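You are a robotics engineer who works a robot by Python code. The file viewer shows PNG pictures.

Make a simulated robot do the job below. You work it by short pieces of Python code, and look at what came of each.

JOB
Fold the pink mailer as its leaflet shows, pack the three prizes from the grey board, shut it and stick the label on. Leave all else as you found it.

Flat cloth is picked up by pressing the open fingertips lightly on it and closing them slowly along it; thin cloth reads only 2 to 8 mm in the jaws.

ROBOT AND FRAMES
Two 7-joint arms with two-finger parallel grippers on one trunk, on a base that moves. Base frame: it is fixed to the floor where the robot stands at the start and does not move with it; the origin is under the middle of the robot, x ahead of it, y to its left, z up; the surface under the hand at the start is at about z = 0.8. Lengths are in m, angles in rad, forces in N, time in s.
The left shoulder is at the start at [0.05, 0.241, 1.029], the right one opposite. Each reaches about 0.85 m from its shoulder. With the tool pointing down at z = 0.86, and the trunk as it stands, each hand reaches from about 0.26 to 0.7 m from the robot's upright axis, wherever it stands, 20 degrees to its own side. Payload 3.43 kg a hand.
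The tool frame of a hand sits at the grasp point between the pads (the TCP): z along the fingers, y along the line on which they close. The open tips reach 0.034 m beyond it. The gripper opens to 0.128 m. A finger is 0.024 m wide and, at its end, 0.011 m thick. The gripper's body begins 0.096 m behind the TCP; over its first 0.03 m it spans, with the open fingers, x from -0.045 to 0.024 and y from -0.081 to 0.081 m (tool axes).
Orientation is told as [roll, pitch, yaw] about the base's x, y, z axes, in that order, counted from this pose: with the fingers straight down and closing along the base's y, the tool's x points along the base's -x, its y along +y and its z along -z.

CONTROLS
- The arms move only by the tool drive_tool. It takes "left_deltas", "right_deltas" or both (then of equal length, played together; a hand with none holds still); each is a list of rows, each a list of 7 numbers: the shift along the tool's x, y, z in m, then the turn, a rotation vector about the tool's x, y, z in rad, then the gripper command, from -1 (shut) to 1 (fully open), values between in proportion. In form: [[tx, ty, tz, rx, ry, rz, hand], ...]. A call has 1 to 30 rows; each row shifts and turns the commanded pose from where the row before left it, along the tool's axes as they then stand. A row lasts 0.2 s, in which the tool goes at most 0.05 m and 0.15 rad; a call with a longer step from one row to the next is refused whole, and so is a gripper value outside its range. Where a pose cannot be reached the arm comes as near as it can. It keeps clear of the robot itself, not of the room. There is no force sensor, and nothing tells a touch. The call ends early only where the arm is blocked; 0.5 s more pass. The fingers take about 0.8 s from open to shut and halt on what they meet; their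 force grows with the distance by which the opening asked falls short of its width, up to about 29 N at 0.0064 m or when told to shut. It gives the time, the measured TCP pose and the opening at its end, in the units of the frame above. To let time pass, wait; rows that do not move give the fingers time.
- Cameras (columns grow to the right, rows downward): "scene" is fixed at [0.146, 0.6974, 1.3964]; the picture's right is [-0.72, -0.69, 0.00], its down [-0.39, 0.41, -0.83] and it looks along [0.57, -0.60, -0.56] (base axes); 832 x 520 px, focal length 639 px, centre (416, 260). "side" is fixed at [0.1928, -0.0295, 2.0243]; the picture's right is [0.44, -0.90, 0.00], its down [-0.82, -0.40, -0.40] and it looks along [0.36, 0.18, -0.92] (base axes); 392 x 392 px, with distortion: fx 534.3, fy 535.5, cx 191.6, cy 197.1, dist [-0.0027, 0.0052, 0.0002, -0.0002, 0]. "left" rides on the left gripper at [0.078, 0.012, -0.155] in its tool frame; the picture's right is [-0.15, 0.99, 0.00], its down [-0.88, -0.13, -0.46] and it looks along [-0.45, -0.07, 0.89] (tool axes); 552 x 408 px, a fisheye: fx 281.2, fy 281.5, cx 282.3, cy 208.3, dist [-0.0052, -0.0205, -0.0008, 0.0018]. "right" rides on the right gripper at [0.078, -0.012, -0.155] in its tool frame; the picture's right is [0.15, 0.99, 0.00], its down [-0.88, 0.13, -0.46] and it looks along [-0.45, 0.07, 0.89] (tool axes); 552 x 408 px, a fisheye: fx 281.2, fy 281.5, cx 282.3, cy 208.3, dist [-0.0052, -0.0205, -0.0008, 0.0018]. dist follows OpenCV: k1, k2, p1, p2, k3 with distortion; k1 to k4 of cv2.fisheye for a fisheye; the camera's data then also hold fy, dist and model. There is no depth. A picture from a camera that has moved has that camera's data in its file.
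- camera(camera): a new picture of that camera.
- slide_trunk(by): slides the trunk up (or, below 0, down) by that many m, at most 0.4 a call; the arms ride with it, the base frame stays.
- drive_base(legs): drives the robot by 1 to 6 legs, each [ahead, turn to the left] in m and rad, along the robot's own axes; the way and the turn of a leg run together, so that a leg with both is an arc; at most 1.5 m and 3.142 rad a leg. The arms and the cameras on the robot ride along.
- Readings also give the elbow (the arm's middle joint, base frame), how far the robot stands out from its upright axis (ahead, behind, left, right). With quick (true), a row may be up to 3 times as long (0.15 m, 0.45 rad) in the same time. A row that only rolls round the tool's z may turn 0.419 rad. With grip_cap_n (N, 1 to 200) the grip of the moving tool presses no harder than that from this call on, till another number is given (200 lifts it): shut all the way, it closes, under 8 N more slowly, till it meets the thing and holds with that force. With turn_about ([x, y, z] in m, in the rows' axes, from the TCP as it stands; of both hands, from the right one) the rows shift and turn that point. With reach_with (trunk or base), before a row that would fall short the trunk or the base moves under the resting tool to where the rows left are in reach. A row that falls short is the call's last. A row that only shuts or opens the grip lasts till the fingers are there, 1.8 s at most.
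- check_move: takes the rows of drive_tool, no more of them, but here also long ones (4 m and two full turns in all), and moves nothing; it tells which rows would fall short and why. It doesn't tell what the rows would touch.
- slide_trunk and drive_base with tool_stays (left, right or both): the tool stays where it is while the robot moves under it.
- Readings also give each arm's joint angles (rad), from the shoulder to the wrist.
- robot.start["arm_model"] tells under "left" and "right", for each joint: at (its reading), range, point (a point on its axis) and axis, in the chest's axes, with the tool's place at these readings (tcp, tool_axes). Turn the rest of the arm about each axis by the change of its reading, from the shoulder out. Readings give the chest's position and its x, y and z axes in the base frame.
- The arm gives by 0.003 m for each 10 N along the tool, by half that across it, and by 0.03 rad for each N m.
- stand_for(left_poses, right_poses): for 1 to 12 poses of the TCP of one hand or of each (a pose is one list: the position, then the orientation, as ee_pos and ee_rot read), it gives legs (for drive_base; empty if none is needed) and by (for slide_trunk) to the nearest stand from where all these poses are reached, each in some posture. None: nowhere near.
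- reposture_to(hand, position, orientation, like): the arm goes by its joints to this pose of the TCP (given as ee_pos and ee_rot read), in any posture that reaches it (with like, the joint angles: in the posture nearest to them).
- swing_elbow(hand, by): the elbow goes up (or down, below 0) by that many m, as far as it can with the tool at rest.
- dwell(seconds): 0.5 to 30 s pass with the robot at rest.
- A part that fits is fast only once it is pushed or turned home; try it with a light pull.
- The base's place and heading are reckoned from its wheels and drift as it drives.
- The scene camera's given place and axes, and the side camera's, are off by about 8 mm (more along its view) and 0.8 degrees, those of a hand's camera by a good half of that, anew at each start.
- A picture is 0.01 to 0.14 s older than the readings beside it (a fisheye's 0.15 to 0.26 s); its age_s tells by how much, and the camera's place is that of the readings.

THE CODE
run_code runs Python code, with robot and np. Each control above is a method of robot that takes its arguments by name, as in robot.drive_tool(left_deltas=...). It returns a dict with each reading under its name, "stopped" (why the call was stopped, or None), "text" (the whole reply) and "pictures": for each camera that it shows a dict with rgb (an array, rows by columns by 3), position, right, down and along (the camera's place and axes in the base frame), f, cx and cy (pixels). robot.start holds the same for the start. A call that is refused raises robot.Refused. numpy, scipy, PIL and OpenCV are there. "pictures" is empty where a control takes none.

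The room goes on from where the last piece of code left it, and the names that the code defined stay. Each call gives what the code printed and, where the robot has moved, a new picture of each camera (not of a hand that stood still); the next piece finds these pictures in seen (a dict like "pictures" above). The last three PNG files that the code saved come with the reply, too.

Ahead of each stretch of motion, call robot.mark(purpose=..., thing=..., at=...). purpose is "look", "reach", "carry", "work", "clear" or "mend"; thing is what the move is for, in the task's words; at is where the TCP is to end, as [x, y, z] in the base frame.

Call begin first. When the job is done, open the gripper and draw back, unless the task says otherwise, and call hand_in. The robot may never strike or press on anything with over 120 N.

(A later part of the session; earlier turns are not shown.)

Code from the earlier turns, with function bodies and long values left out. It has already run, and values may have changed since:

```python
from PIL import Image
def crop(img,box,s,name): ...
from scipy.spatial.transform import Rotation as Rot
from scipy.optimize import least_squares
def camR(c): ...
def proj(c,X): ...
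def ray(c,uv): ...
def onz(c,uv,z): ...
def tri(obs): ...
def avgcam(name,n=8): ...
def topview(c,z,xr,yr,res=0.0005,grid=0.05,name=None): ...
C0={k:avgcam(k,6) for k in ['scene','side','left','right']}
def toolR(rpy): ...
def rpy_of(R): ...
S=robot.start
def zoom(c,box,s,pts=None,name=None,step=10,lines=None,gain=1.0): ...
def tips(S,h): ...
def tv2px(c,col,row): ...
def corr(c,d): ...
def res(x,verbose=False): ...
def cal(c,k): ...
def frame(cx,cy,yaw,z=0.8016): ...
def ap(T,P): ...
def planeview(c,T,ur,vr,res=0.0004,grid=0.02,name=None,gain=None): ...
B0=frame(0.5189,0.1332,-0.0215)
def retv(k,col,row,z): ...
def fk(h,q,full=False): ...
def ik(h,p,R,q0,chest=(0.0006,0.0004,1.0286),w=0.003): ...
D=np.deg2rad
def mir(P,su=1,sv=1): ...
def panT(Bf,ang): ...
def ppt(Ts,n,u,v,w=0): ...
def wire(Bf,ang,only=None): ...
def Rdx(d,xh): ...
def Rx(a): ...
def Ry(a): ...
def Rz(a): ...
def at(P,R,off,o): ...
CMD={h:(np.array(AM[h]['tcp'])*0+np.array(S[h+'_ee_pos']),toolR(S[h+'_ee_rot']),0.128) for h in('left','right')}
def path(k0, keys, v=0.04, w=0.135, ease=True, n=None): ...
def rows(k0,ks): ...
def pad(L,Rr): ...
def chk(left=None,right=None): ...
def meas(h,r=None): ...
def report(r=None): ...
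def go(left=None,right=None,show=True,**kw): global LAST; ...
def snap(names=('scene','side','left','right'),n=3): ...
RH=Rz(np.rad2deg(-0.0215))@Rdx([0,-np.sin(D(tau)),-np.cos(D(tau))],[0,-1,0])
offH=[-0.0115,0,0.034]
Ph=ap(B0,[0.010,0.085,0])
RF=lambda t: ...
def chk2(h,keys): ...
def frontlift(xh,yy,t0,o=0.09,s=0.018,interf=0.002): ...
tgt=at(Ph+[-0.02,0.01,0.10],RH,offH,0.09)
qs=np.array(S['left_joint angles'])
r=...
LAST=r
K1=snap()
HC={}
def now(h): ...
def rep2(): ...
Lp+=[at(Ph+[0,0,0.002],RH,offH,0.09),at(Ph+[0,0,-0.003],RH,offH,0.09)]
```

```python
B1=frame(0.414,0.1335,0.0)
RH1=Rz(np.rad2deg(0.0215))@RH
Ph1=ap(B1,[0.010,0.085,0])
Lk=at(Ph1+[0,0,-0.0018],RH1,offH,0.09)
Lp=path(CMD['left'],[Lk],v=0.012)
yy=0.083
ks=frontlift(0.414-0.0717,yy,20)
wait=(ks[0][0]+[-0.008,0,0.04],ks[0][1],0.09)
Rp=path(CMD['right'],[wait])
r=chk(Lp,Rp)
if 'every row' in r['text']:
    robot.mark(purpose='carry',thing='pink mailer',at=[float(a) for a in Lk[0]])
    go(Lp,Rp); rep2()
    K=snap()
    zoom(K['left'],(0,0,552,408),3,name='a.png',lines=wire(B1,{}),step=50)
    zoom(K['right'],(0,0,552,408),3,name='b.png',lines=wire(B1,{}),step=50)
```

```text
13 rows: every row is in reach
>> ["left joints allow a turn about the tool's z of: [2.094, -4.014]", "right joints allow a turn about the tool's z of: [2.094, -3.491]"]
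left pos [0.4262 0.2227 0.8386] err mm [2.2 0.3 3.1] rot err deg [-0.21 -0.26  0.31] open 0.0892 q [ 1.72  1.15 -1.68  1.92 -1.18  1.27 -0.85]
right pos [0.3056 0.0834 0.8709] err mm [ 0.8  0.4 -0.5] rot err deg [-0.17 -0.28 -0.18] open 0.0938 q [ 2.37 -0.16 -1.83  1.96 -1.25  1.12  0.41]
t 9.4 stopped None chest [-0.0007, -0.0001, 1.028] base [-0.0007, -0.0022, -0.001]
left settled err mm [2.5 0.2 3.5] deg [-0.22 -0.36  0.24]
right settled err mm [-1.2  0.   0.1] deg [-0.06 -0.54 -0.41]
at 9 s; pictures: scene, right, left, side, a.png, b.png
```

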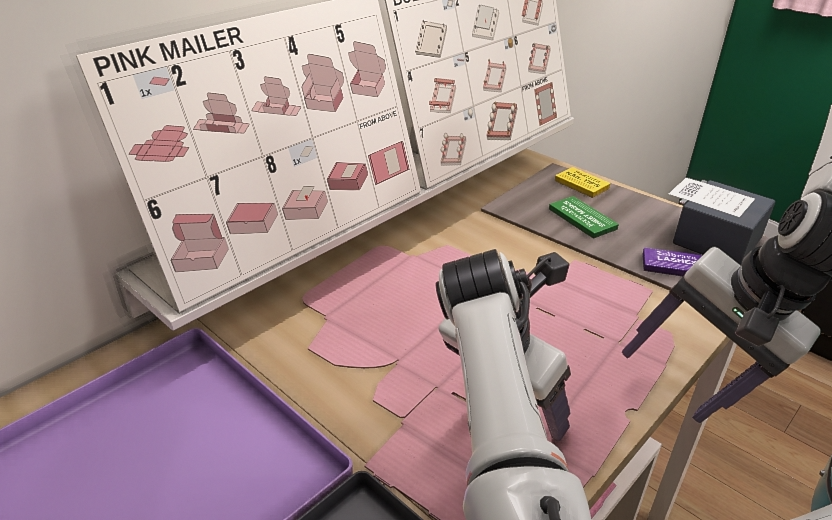

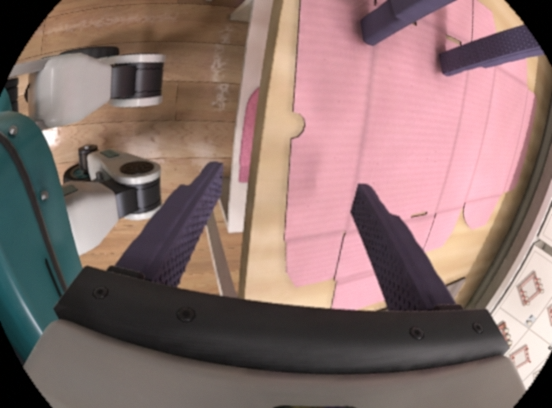

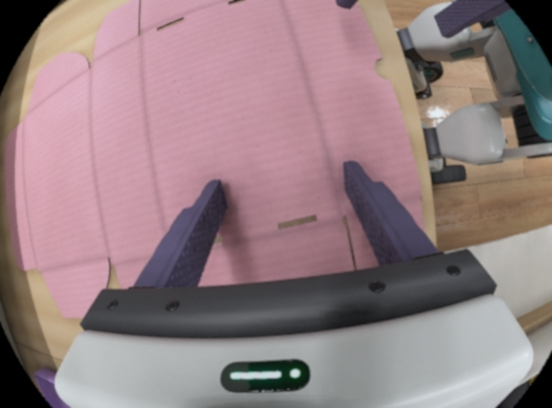

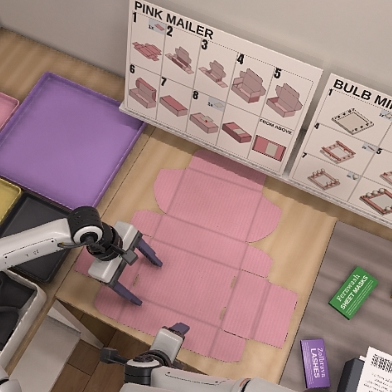

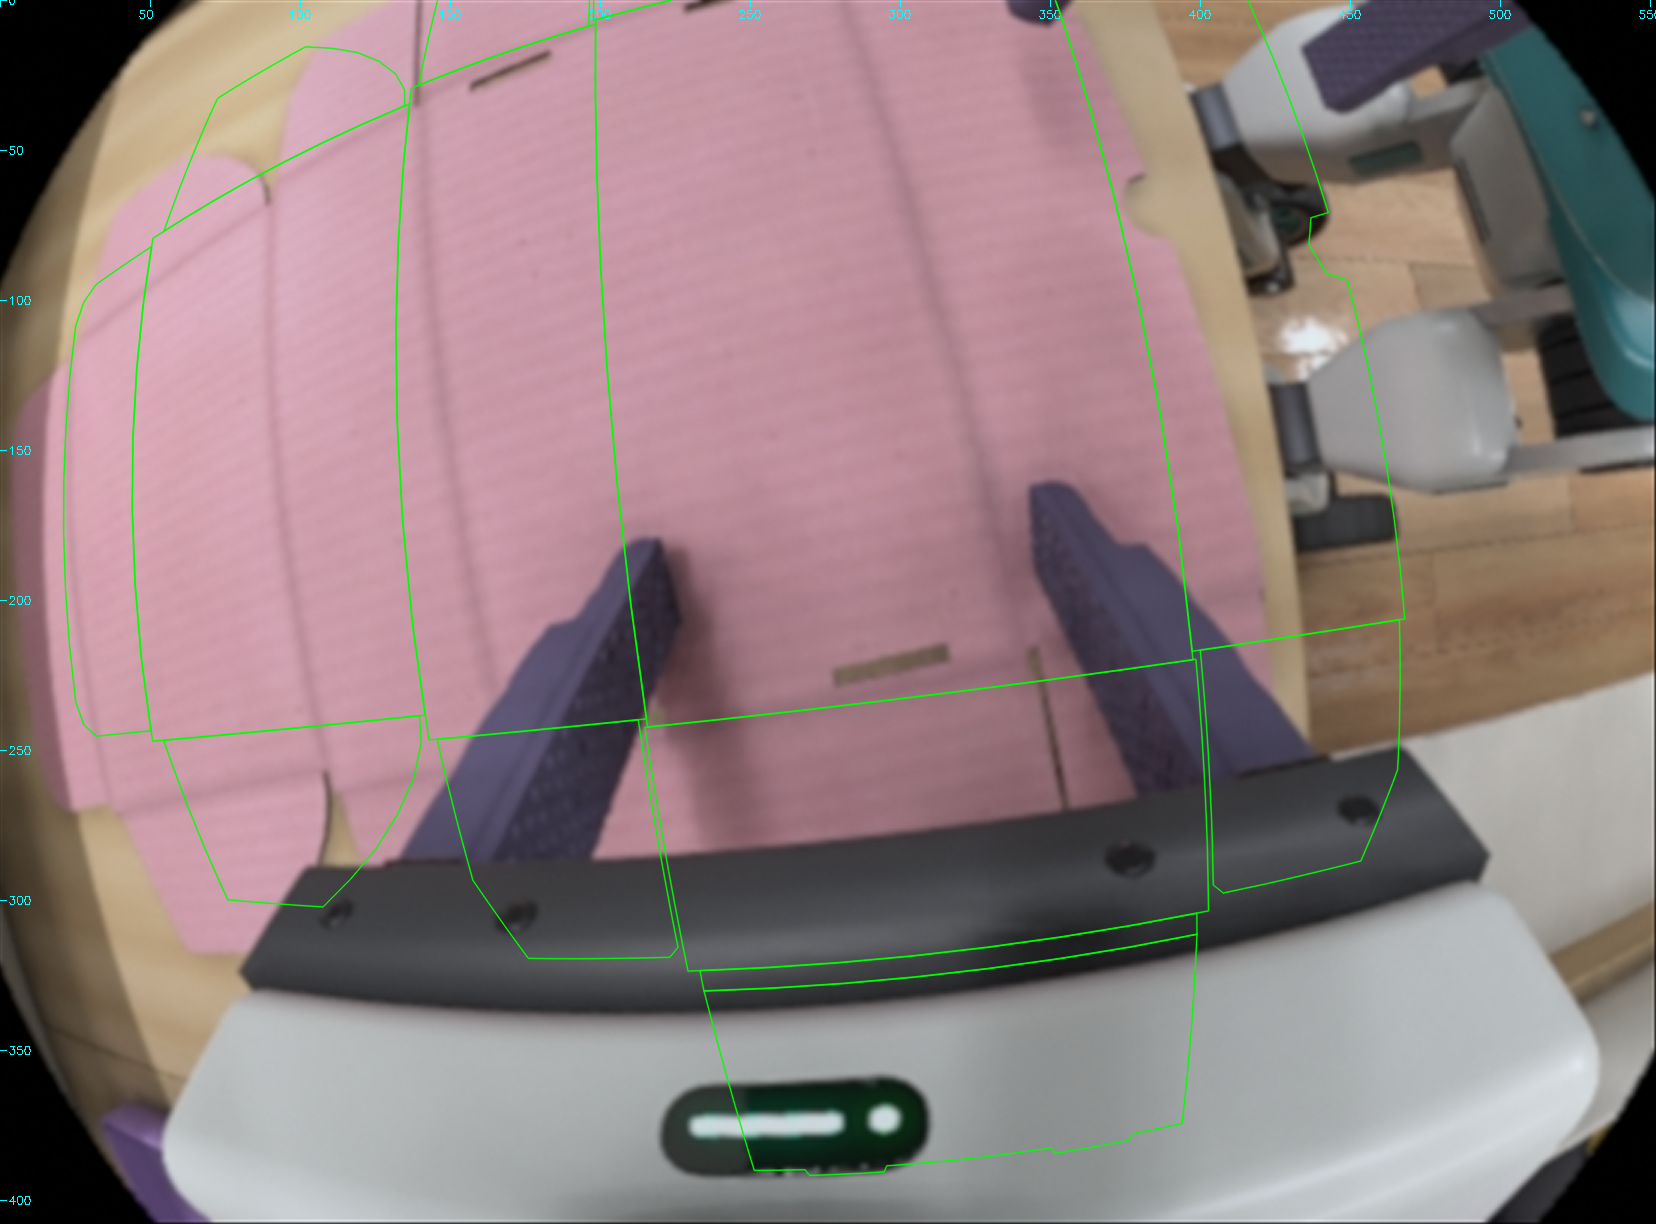

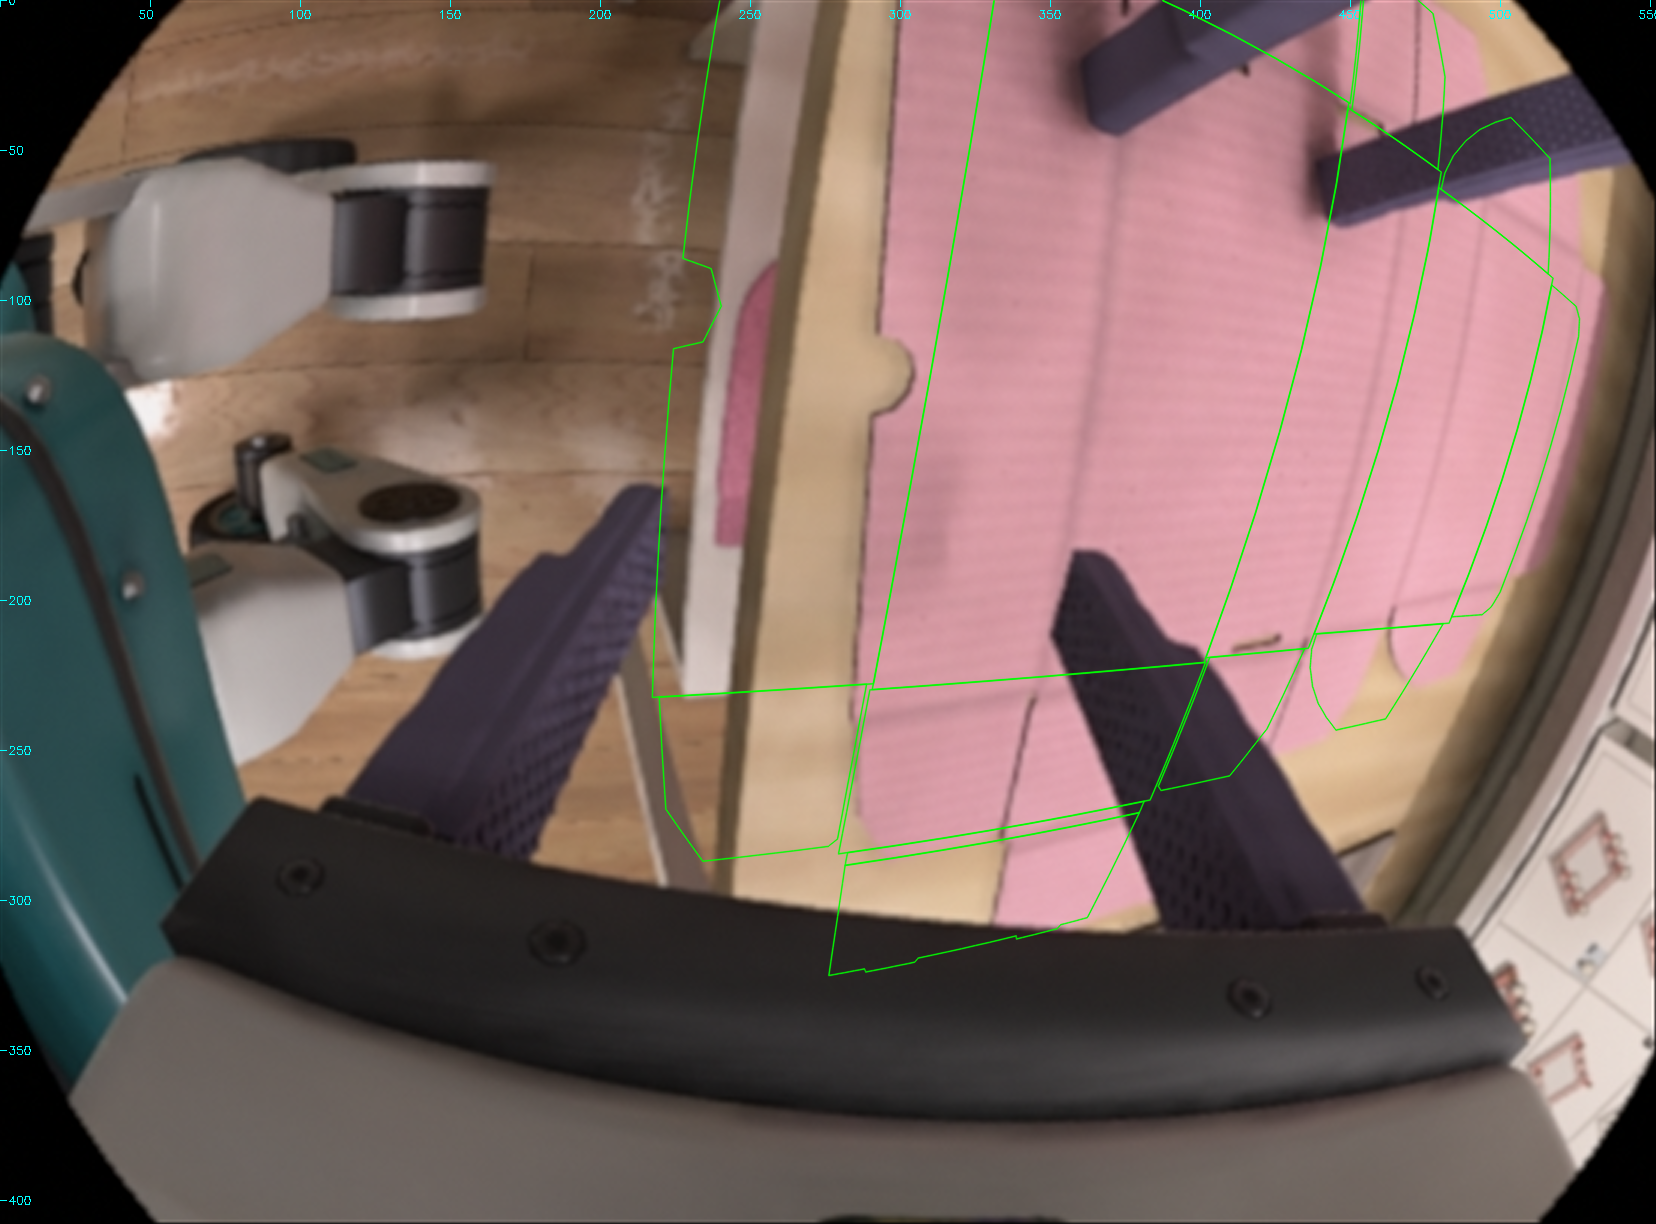

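```python
def Bof(x,tilt=0): 
    return frame(x[0],x[1],x[2])
def fit(obs,K,x0,ang=None,free=(),fixpose=False,mk=Bof,verbose=True):
    ang=dict(ang or {}); nx=len(x0)
    def unpack(z):
        a=dict(ang); a.update({n:z[nx+i] for i,n in enumerate(free)}); return z[:nx],a
    def f(z):
        x,a=unpack(z); Ts=panT(mk(x),a); r=[]
        for k,n,u,v,uv in obs: r+=list((proj(K[k],ppt(Ts,n,u,v))[0]-np.array(uv))*(1 if k in('scene','side') else .7))
        r+=list((x-np.array(x0))*(1e4 if fixpose else 1)); r+=[(a[n]-ang.get(n,0))*0.003 for n in free]
        return np.array(r)
    s=least_squares(f,np.r_[x0,[ang.get(n,0) for n in free]],x_scale=np.r_[[0.01]*nx,[5]*len(free)],loss='soft_l1')
    x,a=unpack(s.x)
    if verbose: print('pose',x.round(4),{n:round(a[n],1) for n in free},'res',s.fun[:2*len(obs)].round(1).tolist())
    return x,a
z3=lambda a,b:(a/3,b/3)
obs=[('right','F',-129.5,0,z3(914,372)),('right','F',-140,11,z3(879,337)),('right','F',-140,-11,z3(872,414)),('right','F',-140,-109.3,z3(852,716)),('right','base',-73,-110,z3(1032,698)),('right','base',38,-106,z3(1257,643)),
('left','base',-38,106,z3(891,665)),('left','base',38,-106,z3(510,70)),('left','base',-73,110,z3(1033,648)),('left','F',-129.5,0,z3(1127,207)),('left','L',142.5,102,z3(325,772)),('left','L',142.5,-102,z3(268,203))]
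xb,_=fit(obs,K,[0.46,0.13,0]); B1=Bof(xb)
zoom(K['scene'],(280,210,740,520),3.4,name='a.png',lines=wire(B1,{}))
zoom(K['right'],(150,100,450,300),5,tips(LAST,'right'),name='b.png',lines=wire(B1,{}),step=50)
K2=K; S2=LAST
```

```text
pose [0.467  0.1337 0.0989] {} res [0.5, -0.2, 0.6, -1.6, 1.0, -0.5, 0.7, 0.7, 1.1, -2.2, 0.5, -1.5, 1.3, -1.1, 0.2, -0.9, 0.6, -0.8, 0.8, -0.3, -0.0, -0.8, -0.0, -0.8]
at 9 s; pictures: a.png, b.png
```

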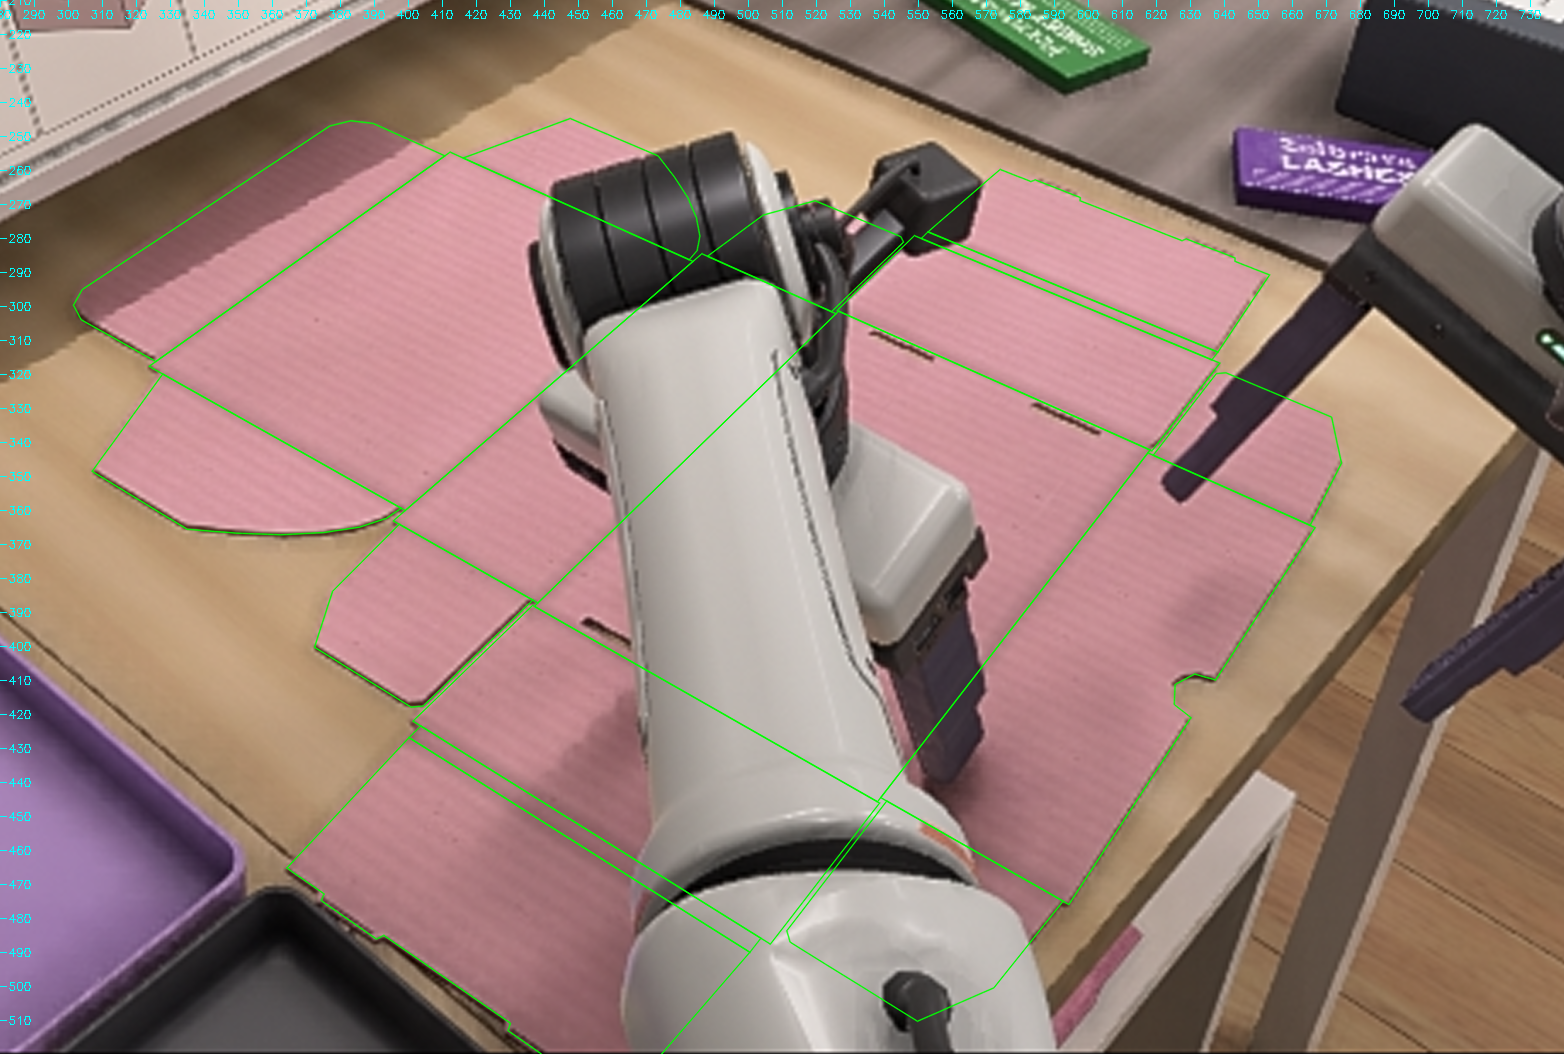

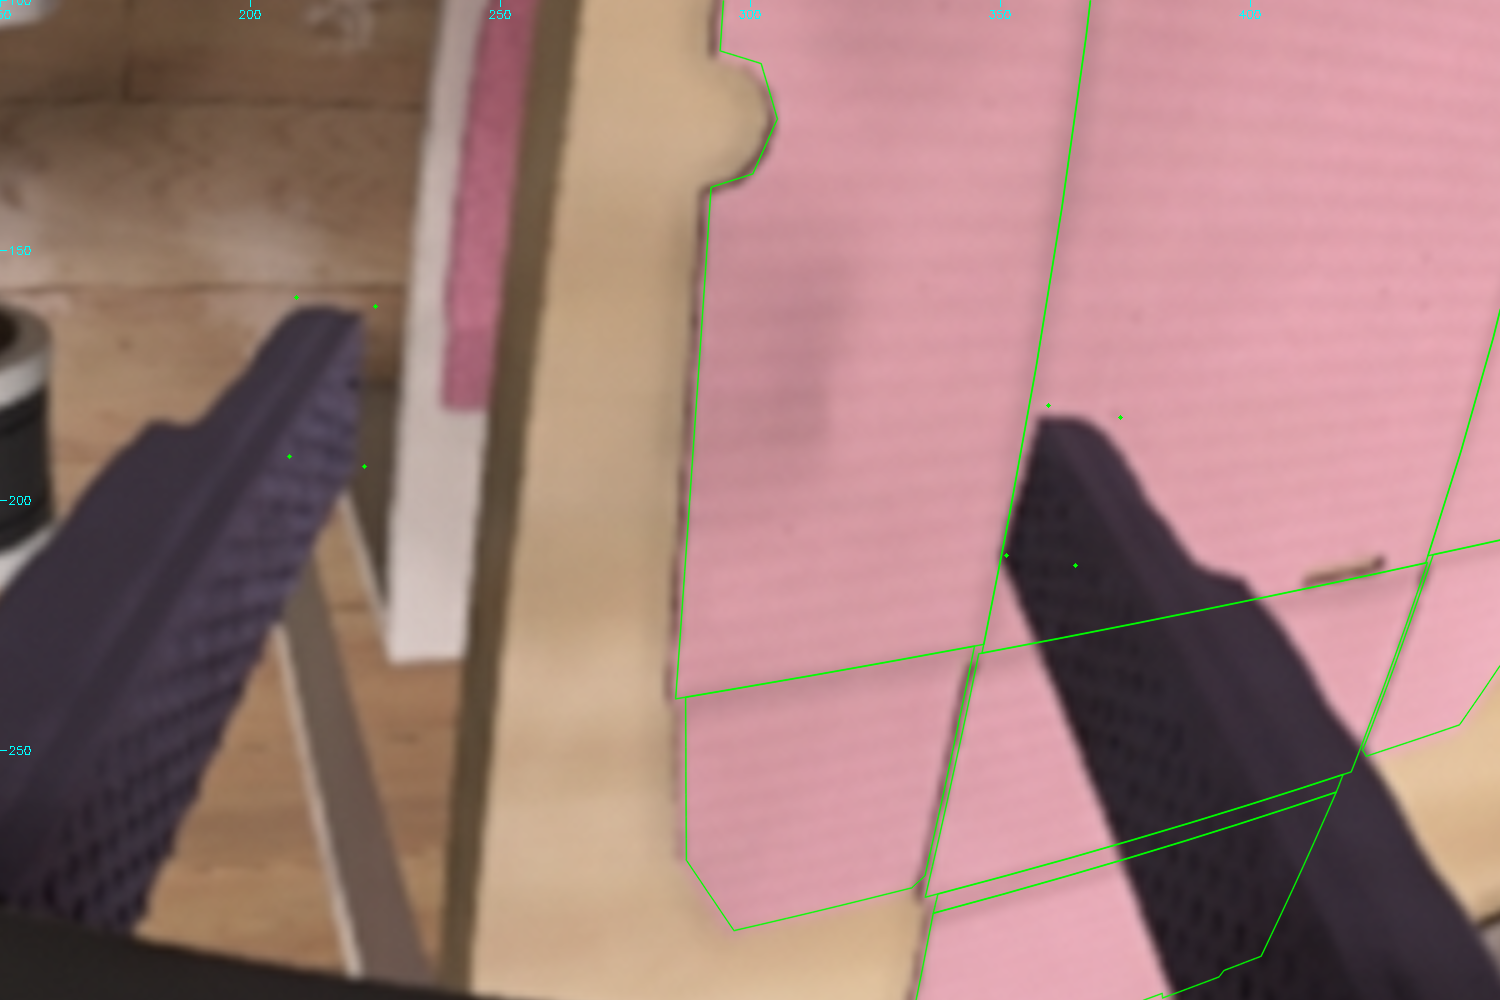

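```python
yw=np.rad2deg(xb[2])
RH2=Rz(yw)@Rdx([0,-np.sin(D(25)),-np.cos(D(25))],[0,-1,0])
Ph2=ap(B1,[0.010,0.065,0])
p0,R0_,_=CMD['left']
Lp=path(CMD['left'],[(p0+[0.003,0,0.012],R0_,0.09),at(Ph2+[0,0,0.011],RH2,offH,0.09),at(Ph2+[0,0,0.004],RH2,offH,0.09)],v=0.02)+[at(Ph2+[0,0,-0.002],RH2,offH,0.09)]
oR=0.11
RE=Rz(yw)@RF(2.5); offE=[0,-oR/2,0.034]
def Pe(du,z): 
    p=ap(B1,[-0.140+du,-0.035,0]); p[2]=z; return p
Rp=path(CMD['right'],[at(Pe(-0.010,0.822),RE,offE,oR),at(Pe(-0.007,0.806),RE,offE,oR)],v=0.03)+[at(Pe(-0.006,0.802),RE,offE,oR),at(Pe(-0.006,0.800),RE,offE,oR)]
r=chk(Lp,Rp)
if 'every row' in r['text']:
    robot.mark(purpose='reach',thing='front wall of the pink mailer',at=[float(a) for a in Rp[-1][0]])
    go(Lp,Rp); rep2()
    K=snap()
    zoom(K['right'],(150,100,450,300),5,tips(LAST,'right'),name='b.png',lines=wire(B1,{}),step=50)
    zoom(K['scene'],(540,340,700,480),8,tips(LAST,'right'),name='a.png')
```

```text
6 rows: every row is in reach
>> ["left joints allow a turn about the tool's z of: [2.269, -4.014]", "right joints allow a turn about the tool's z of: [2.094, -2.793]"]
left pos [0.4704 0.2032 0.8382] err mm [ 0.3 -0.1  2.9] rot err deg [-0.1  -0.01  0.02] open 0.0897 q [ 1.73  1.02 -1.7   1.78 -1.19  1.23 -0.77]
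right pos [0.3777 0.0903 0.8379] err mm [-0.7  0.6  1.5] rot err deg [-0.13  0.14 -0.23] open 0.1095 q [ 2.04 -0.09 -1.9   1.56 -1.12  1.24 -0.17]
t 11.1 stopped None chest [-0.0008, -0.0008, 1.0277] base [-0.0007, -0.0022, -0.001]
left settled err mm [-2.8  0.9  4.2] deg [-0.   -0.03 -0.09]
right settled err mm [-1.2 -0.6  2.2] deg [-0.11  0.03 -0.45]
at 11 s; pictures: scene, right, left, side, b.png, a.png
```

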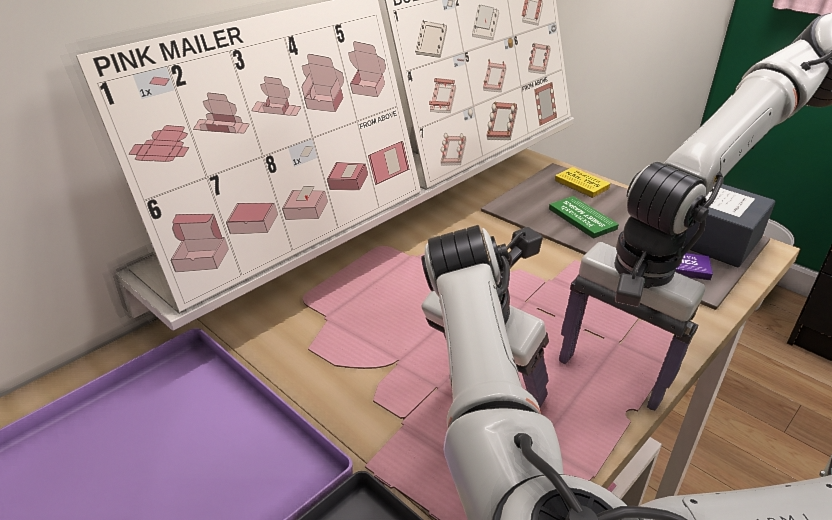

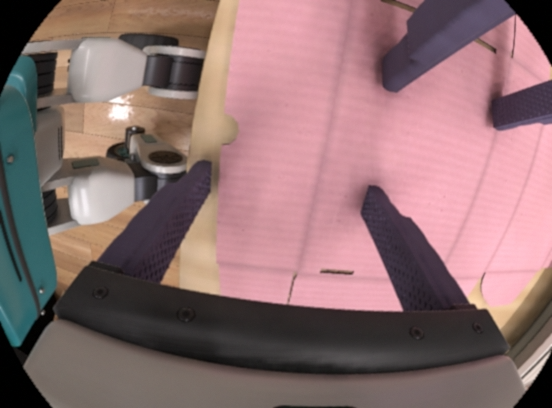

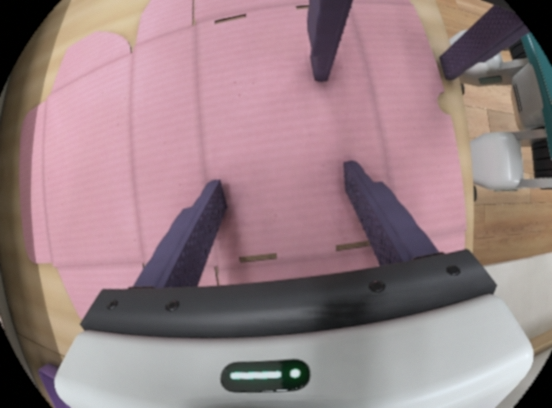

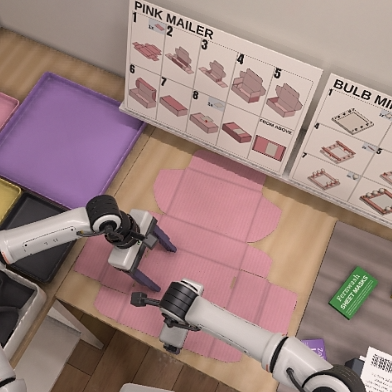

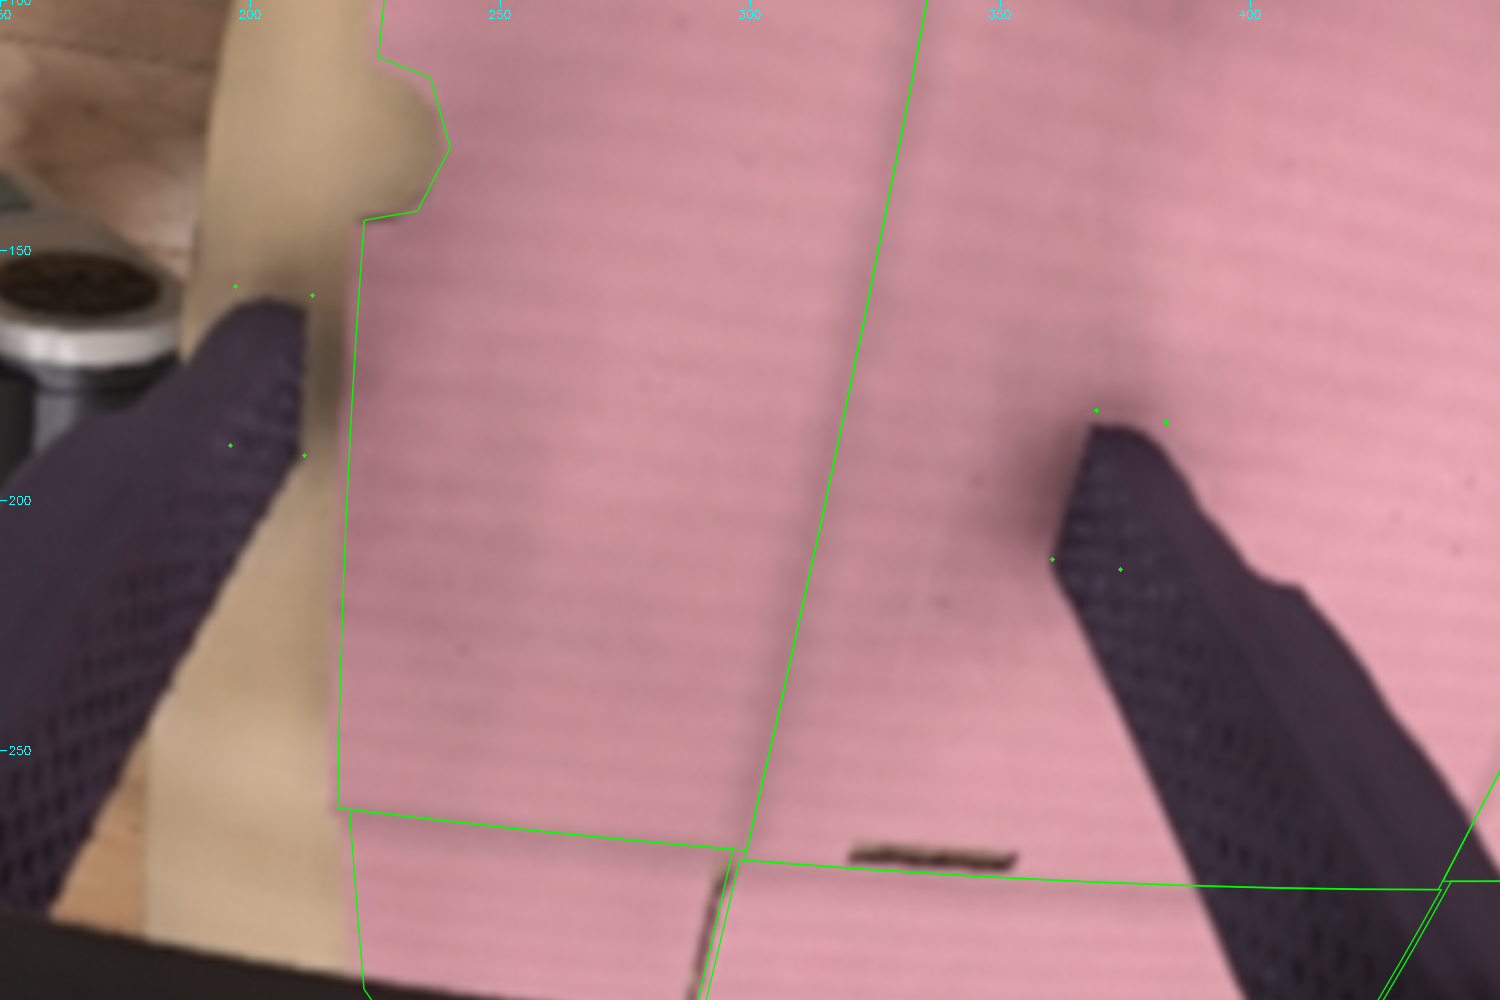

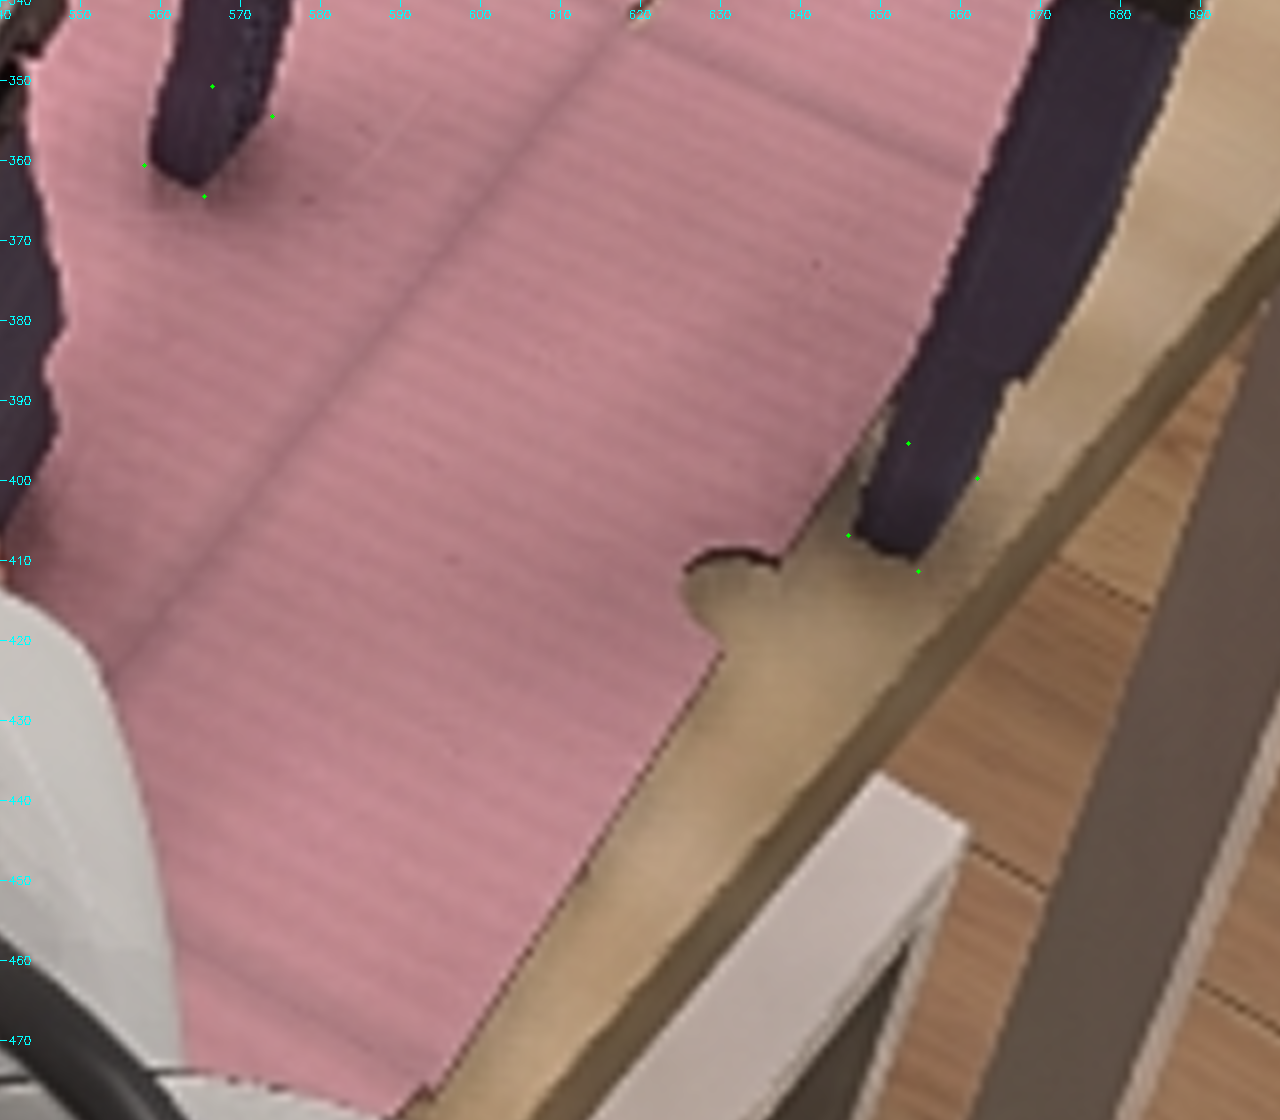

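```python
def Parc(a,i,hz=0.802,uh=-0.073,R=0.0683):
    p=ap(B1,[uh-(R-i)*np.cos(D(a)),-0.035,0]); p[2]=hz+(R-i)*np.sin(D(a)); return p
Rp=[at(Pe(-0.002,0.8002),RE,offE,oR),at(Pe(0.001,0.8002),RE,offE,oR),at(Pe(0.0022,0.8005),RE,offE,oR)]
for a in (1,4,8,14,21,29,37,45,53,61,68,73):
    Rp.append(at(Parc(a,0.0035-0.001*a/73),RE,offE,oR))
r=chk(None,Rp)
if 'every row' in r['text']:
    robot.mark(purpose='work',thing='front wall of the pink mailer',at=[float(a) for a in Rp[-1][0]])
    go(None,Rp); rep2()
    K=snap()
    zoom(K['scene'],(480,260,740,520),5,tips(LAST,'right'),name='a.png')
```

```text
15 rows: every row is in reach
>> ["right joints allow a turn about the tool's z of: [2.269, -2.618]"]
left pos [0.4698 0.2026 0.8382] err mm [-0.3 -0.7  2.9] rot err deg [-0.14 -0.12  0.18] open 0.09 q [ 1.73  1.02 -1.7   1.78 -1.19  1.23 -0.77]
right pos [0.4302 0.0946 0.9   ] err mm [-1.7 -0.4 -1.3] rot err deg [-0.08  0.26 -0.12] open 0.1095 q [ 2.07 -0.12 -1.85  1.29 -1.03  1.41 -0.38]
t 14.6 stopped None chest [-0.0001, 0.0001, 1.0298] base [-0.0007, -0.0022, -0.001]
left settled err mm [-0.5  2.5  3.8] deg [-0.1  -0.25  0.12]
right settled err mm [-2.6  0.5  0. ] deg [-0.11  0.06 -0.45]
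at 15 s; pictures: scene, right, side, a.png
```

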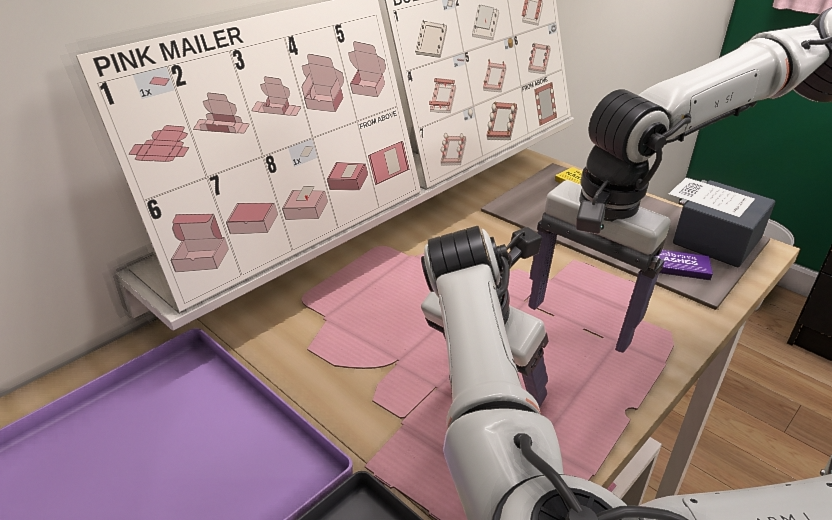

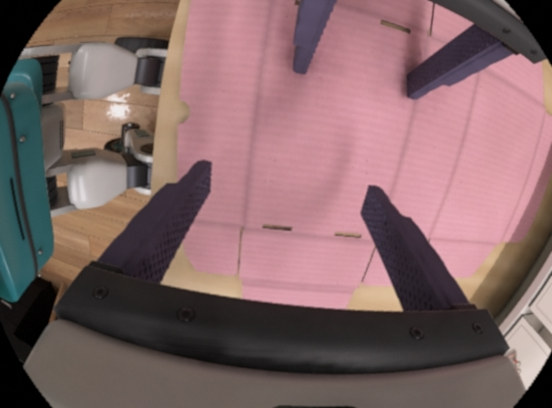

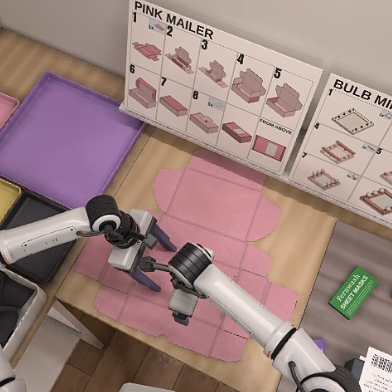

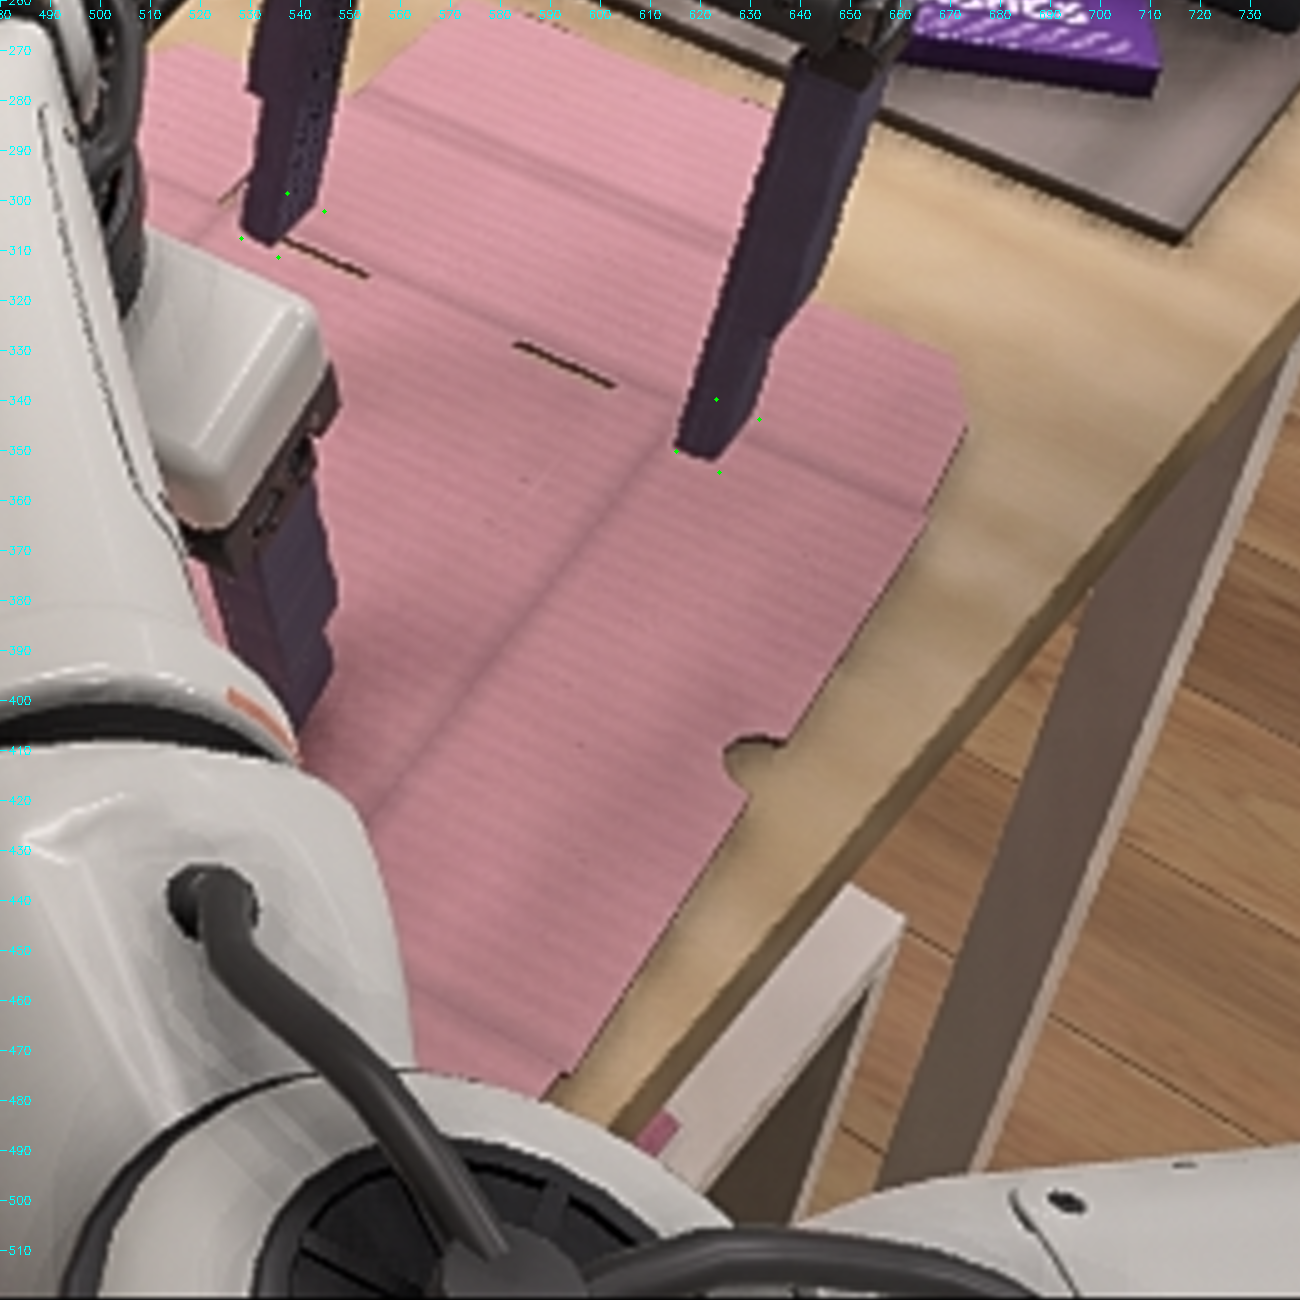

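```python
K=snap(n=8)
a=zoom(K2['scene'],(570,310,690,490),6); b=zoom(K['scene'],(570,310,690,490),6)
Image.fromarray(np.hstack([a,b])).save('a.png')
zoom(K['left'],(330,0,500,270),6,name='b.png',lines=wire(B1,{}),step=20)
zoom(K['right'],(140,0,400,330),4.5,name='c.png',lines=wire(B1,{}),step=20)
rep2()
```

```text
left settled err mm [-0.5  2.5  3.8] deg [-0.1  -0.25  0.12]
right settled err mm [-2.6  0.5  0. ] deg [-0.11  0.06 -0.45]
at 15 s; pictures: a.png, b.png, c.png
```

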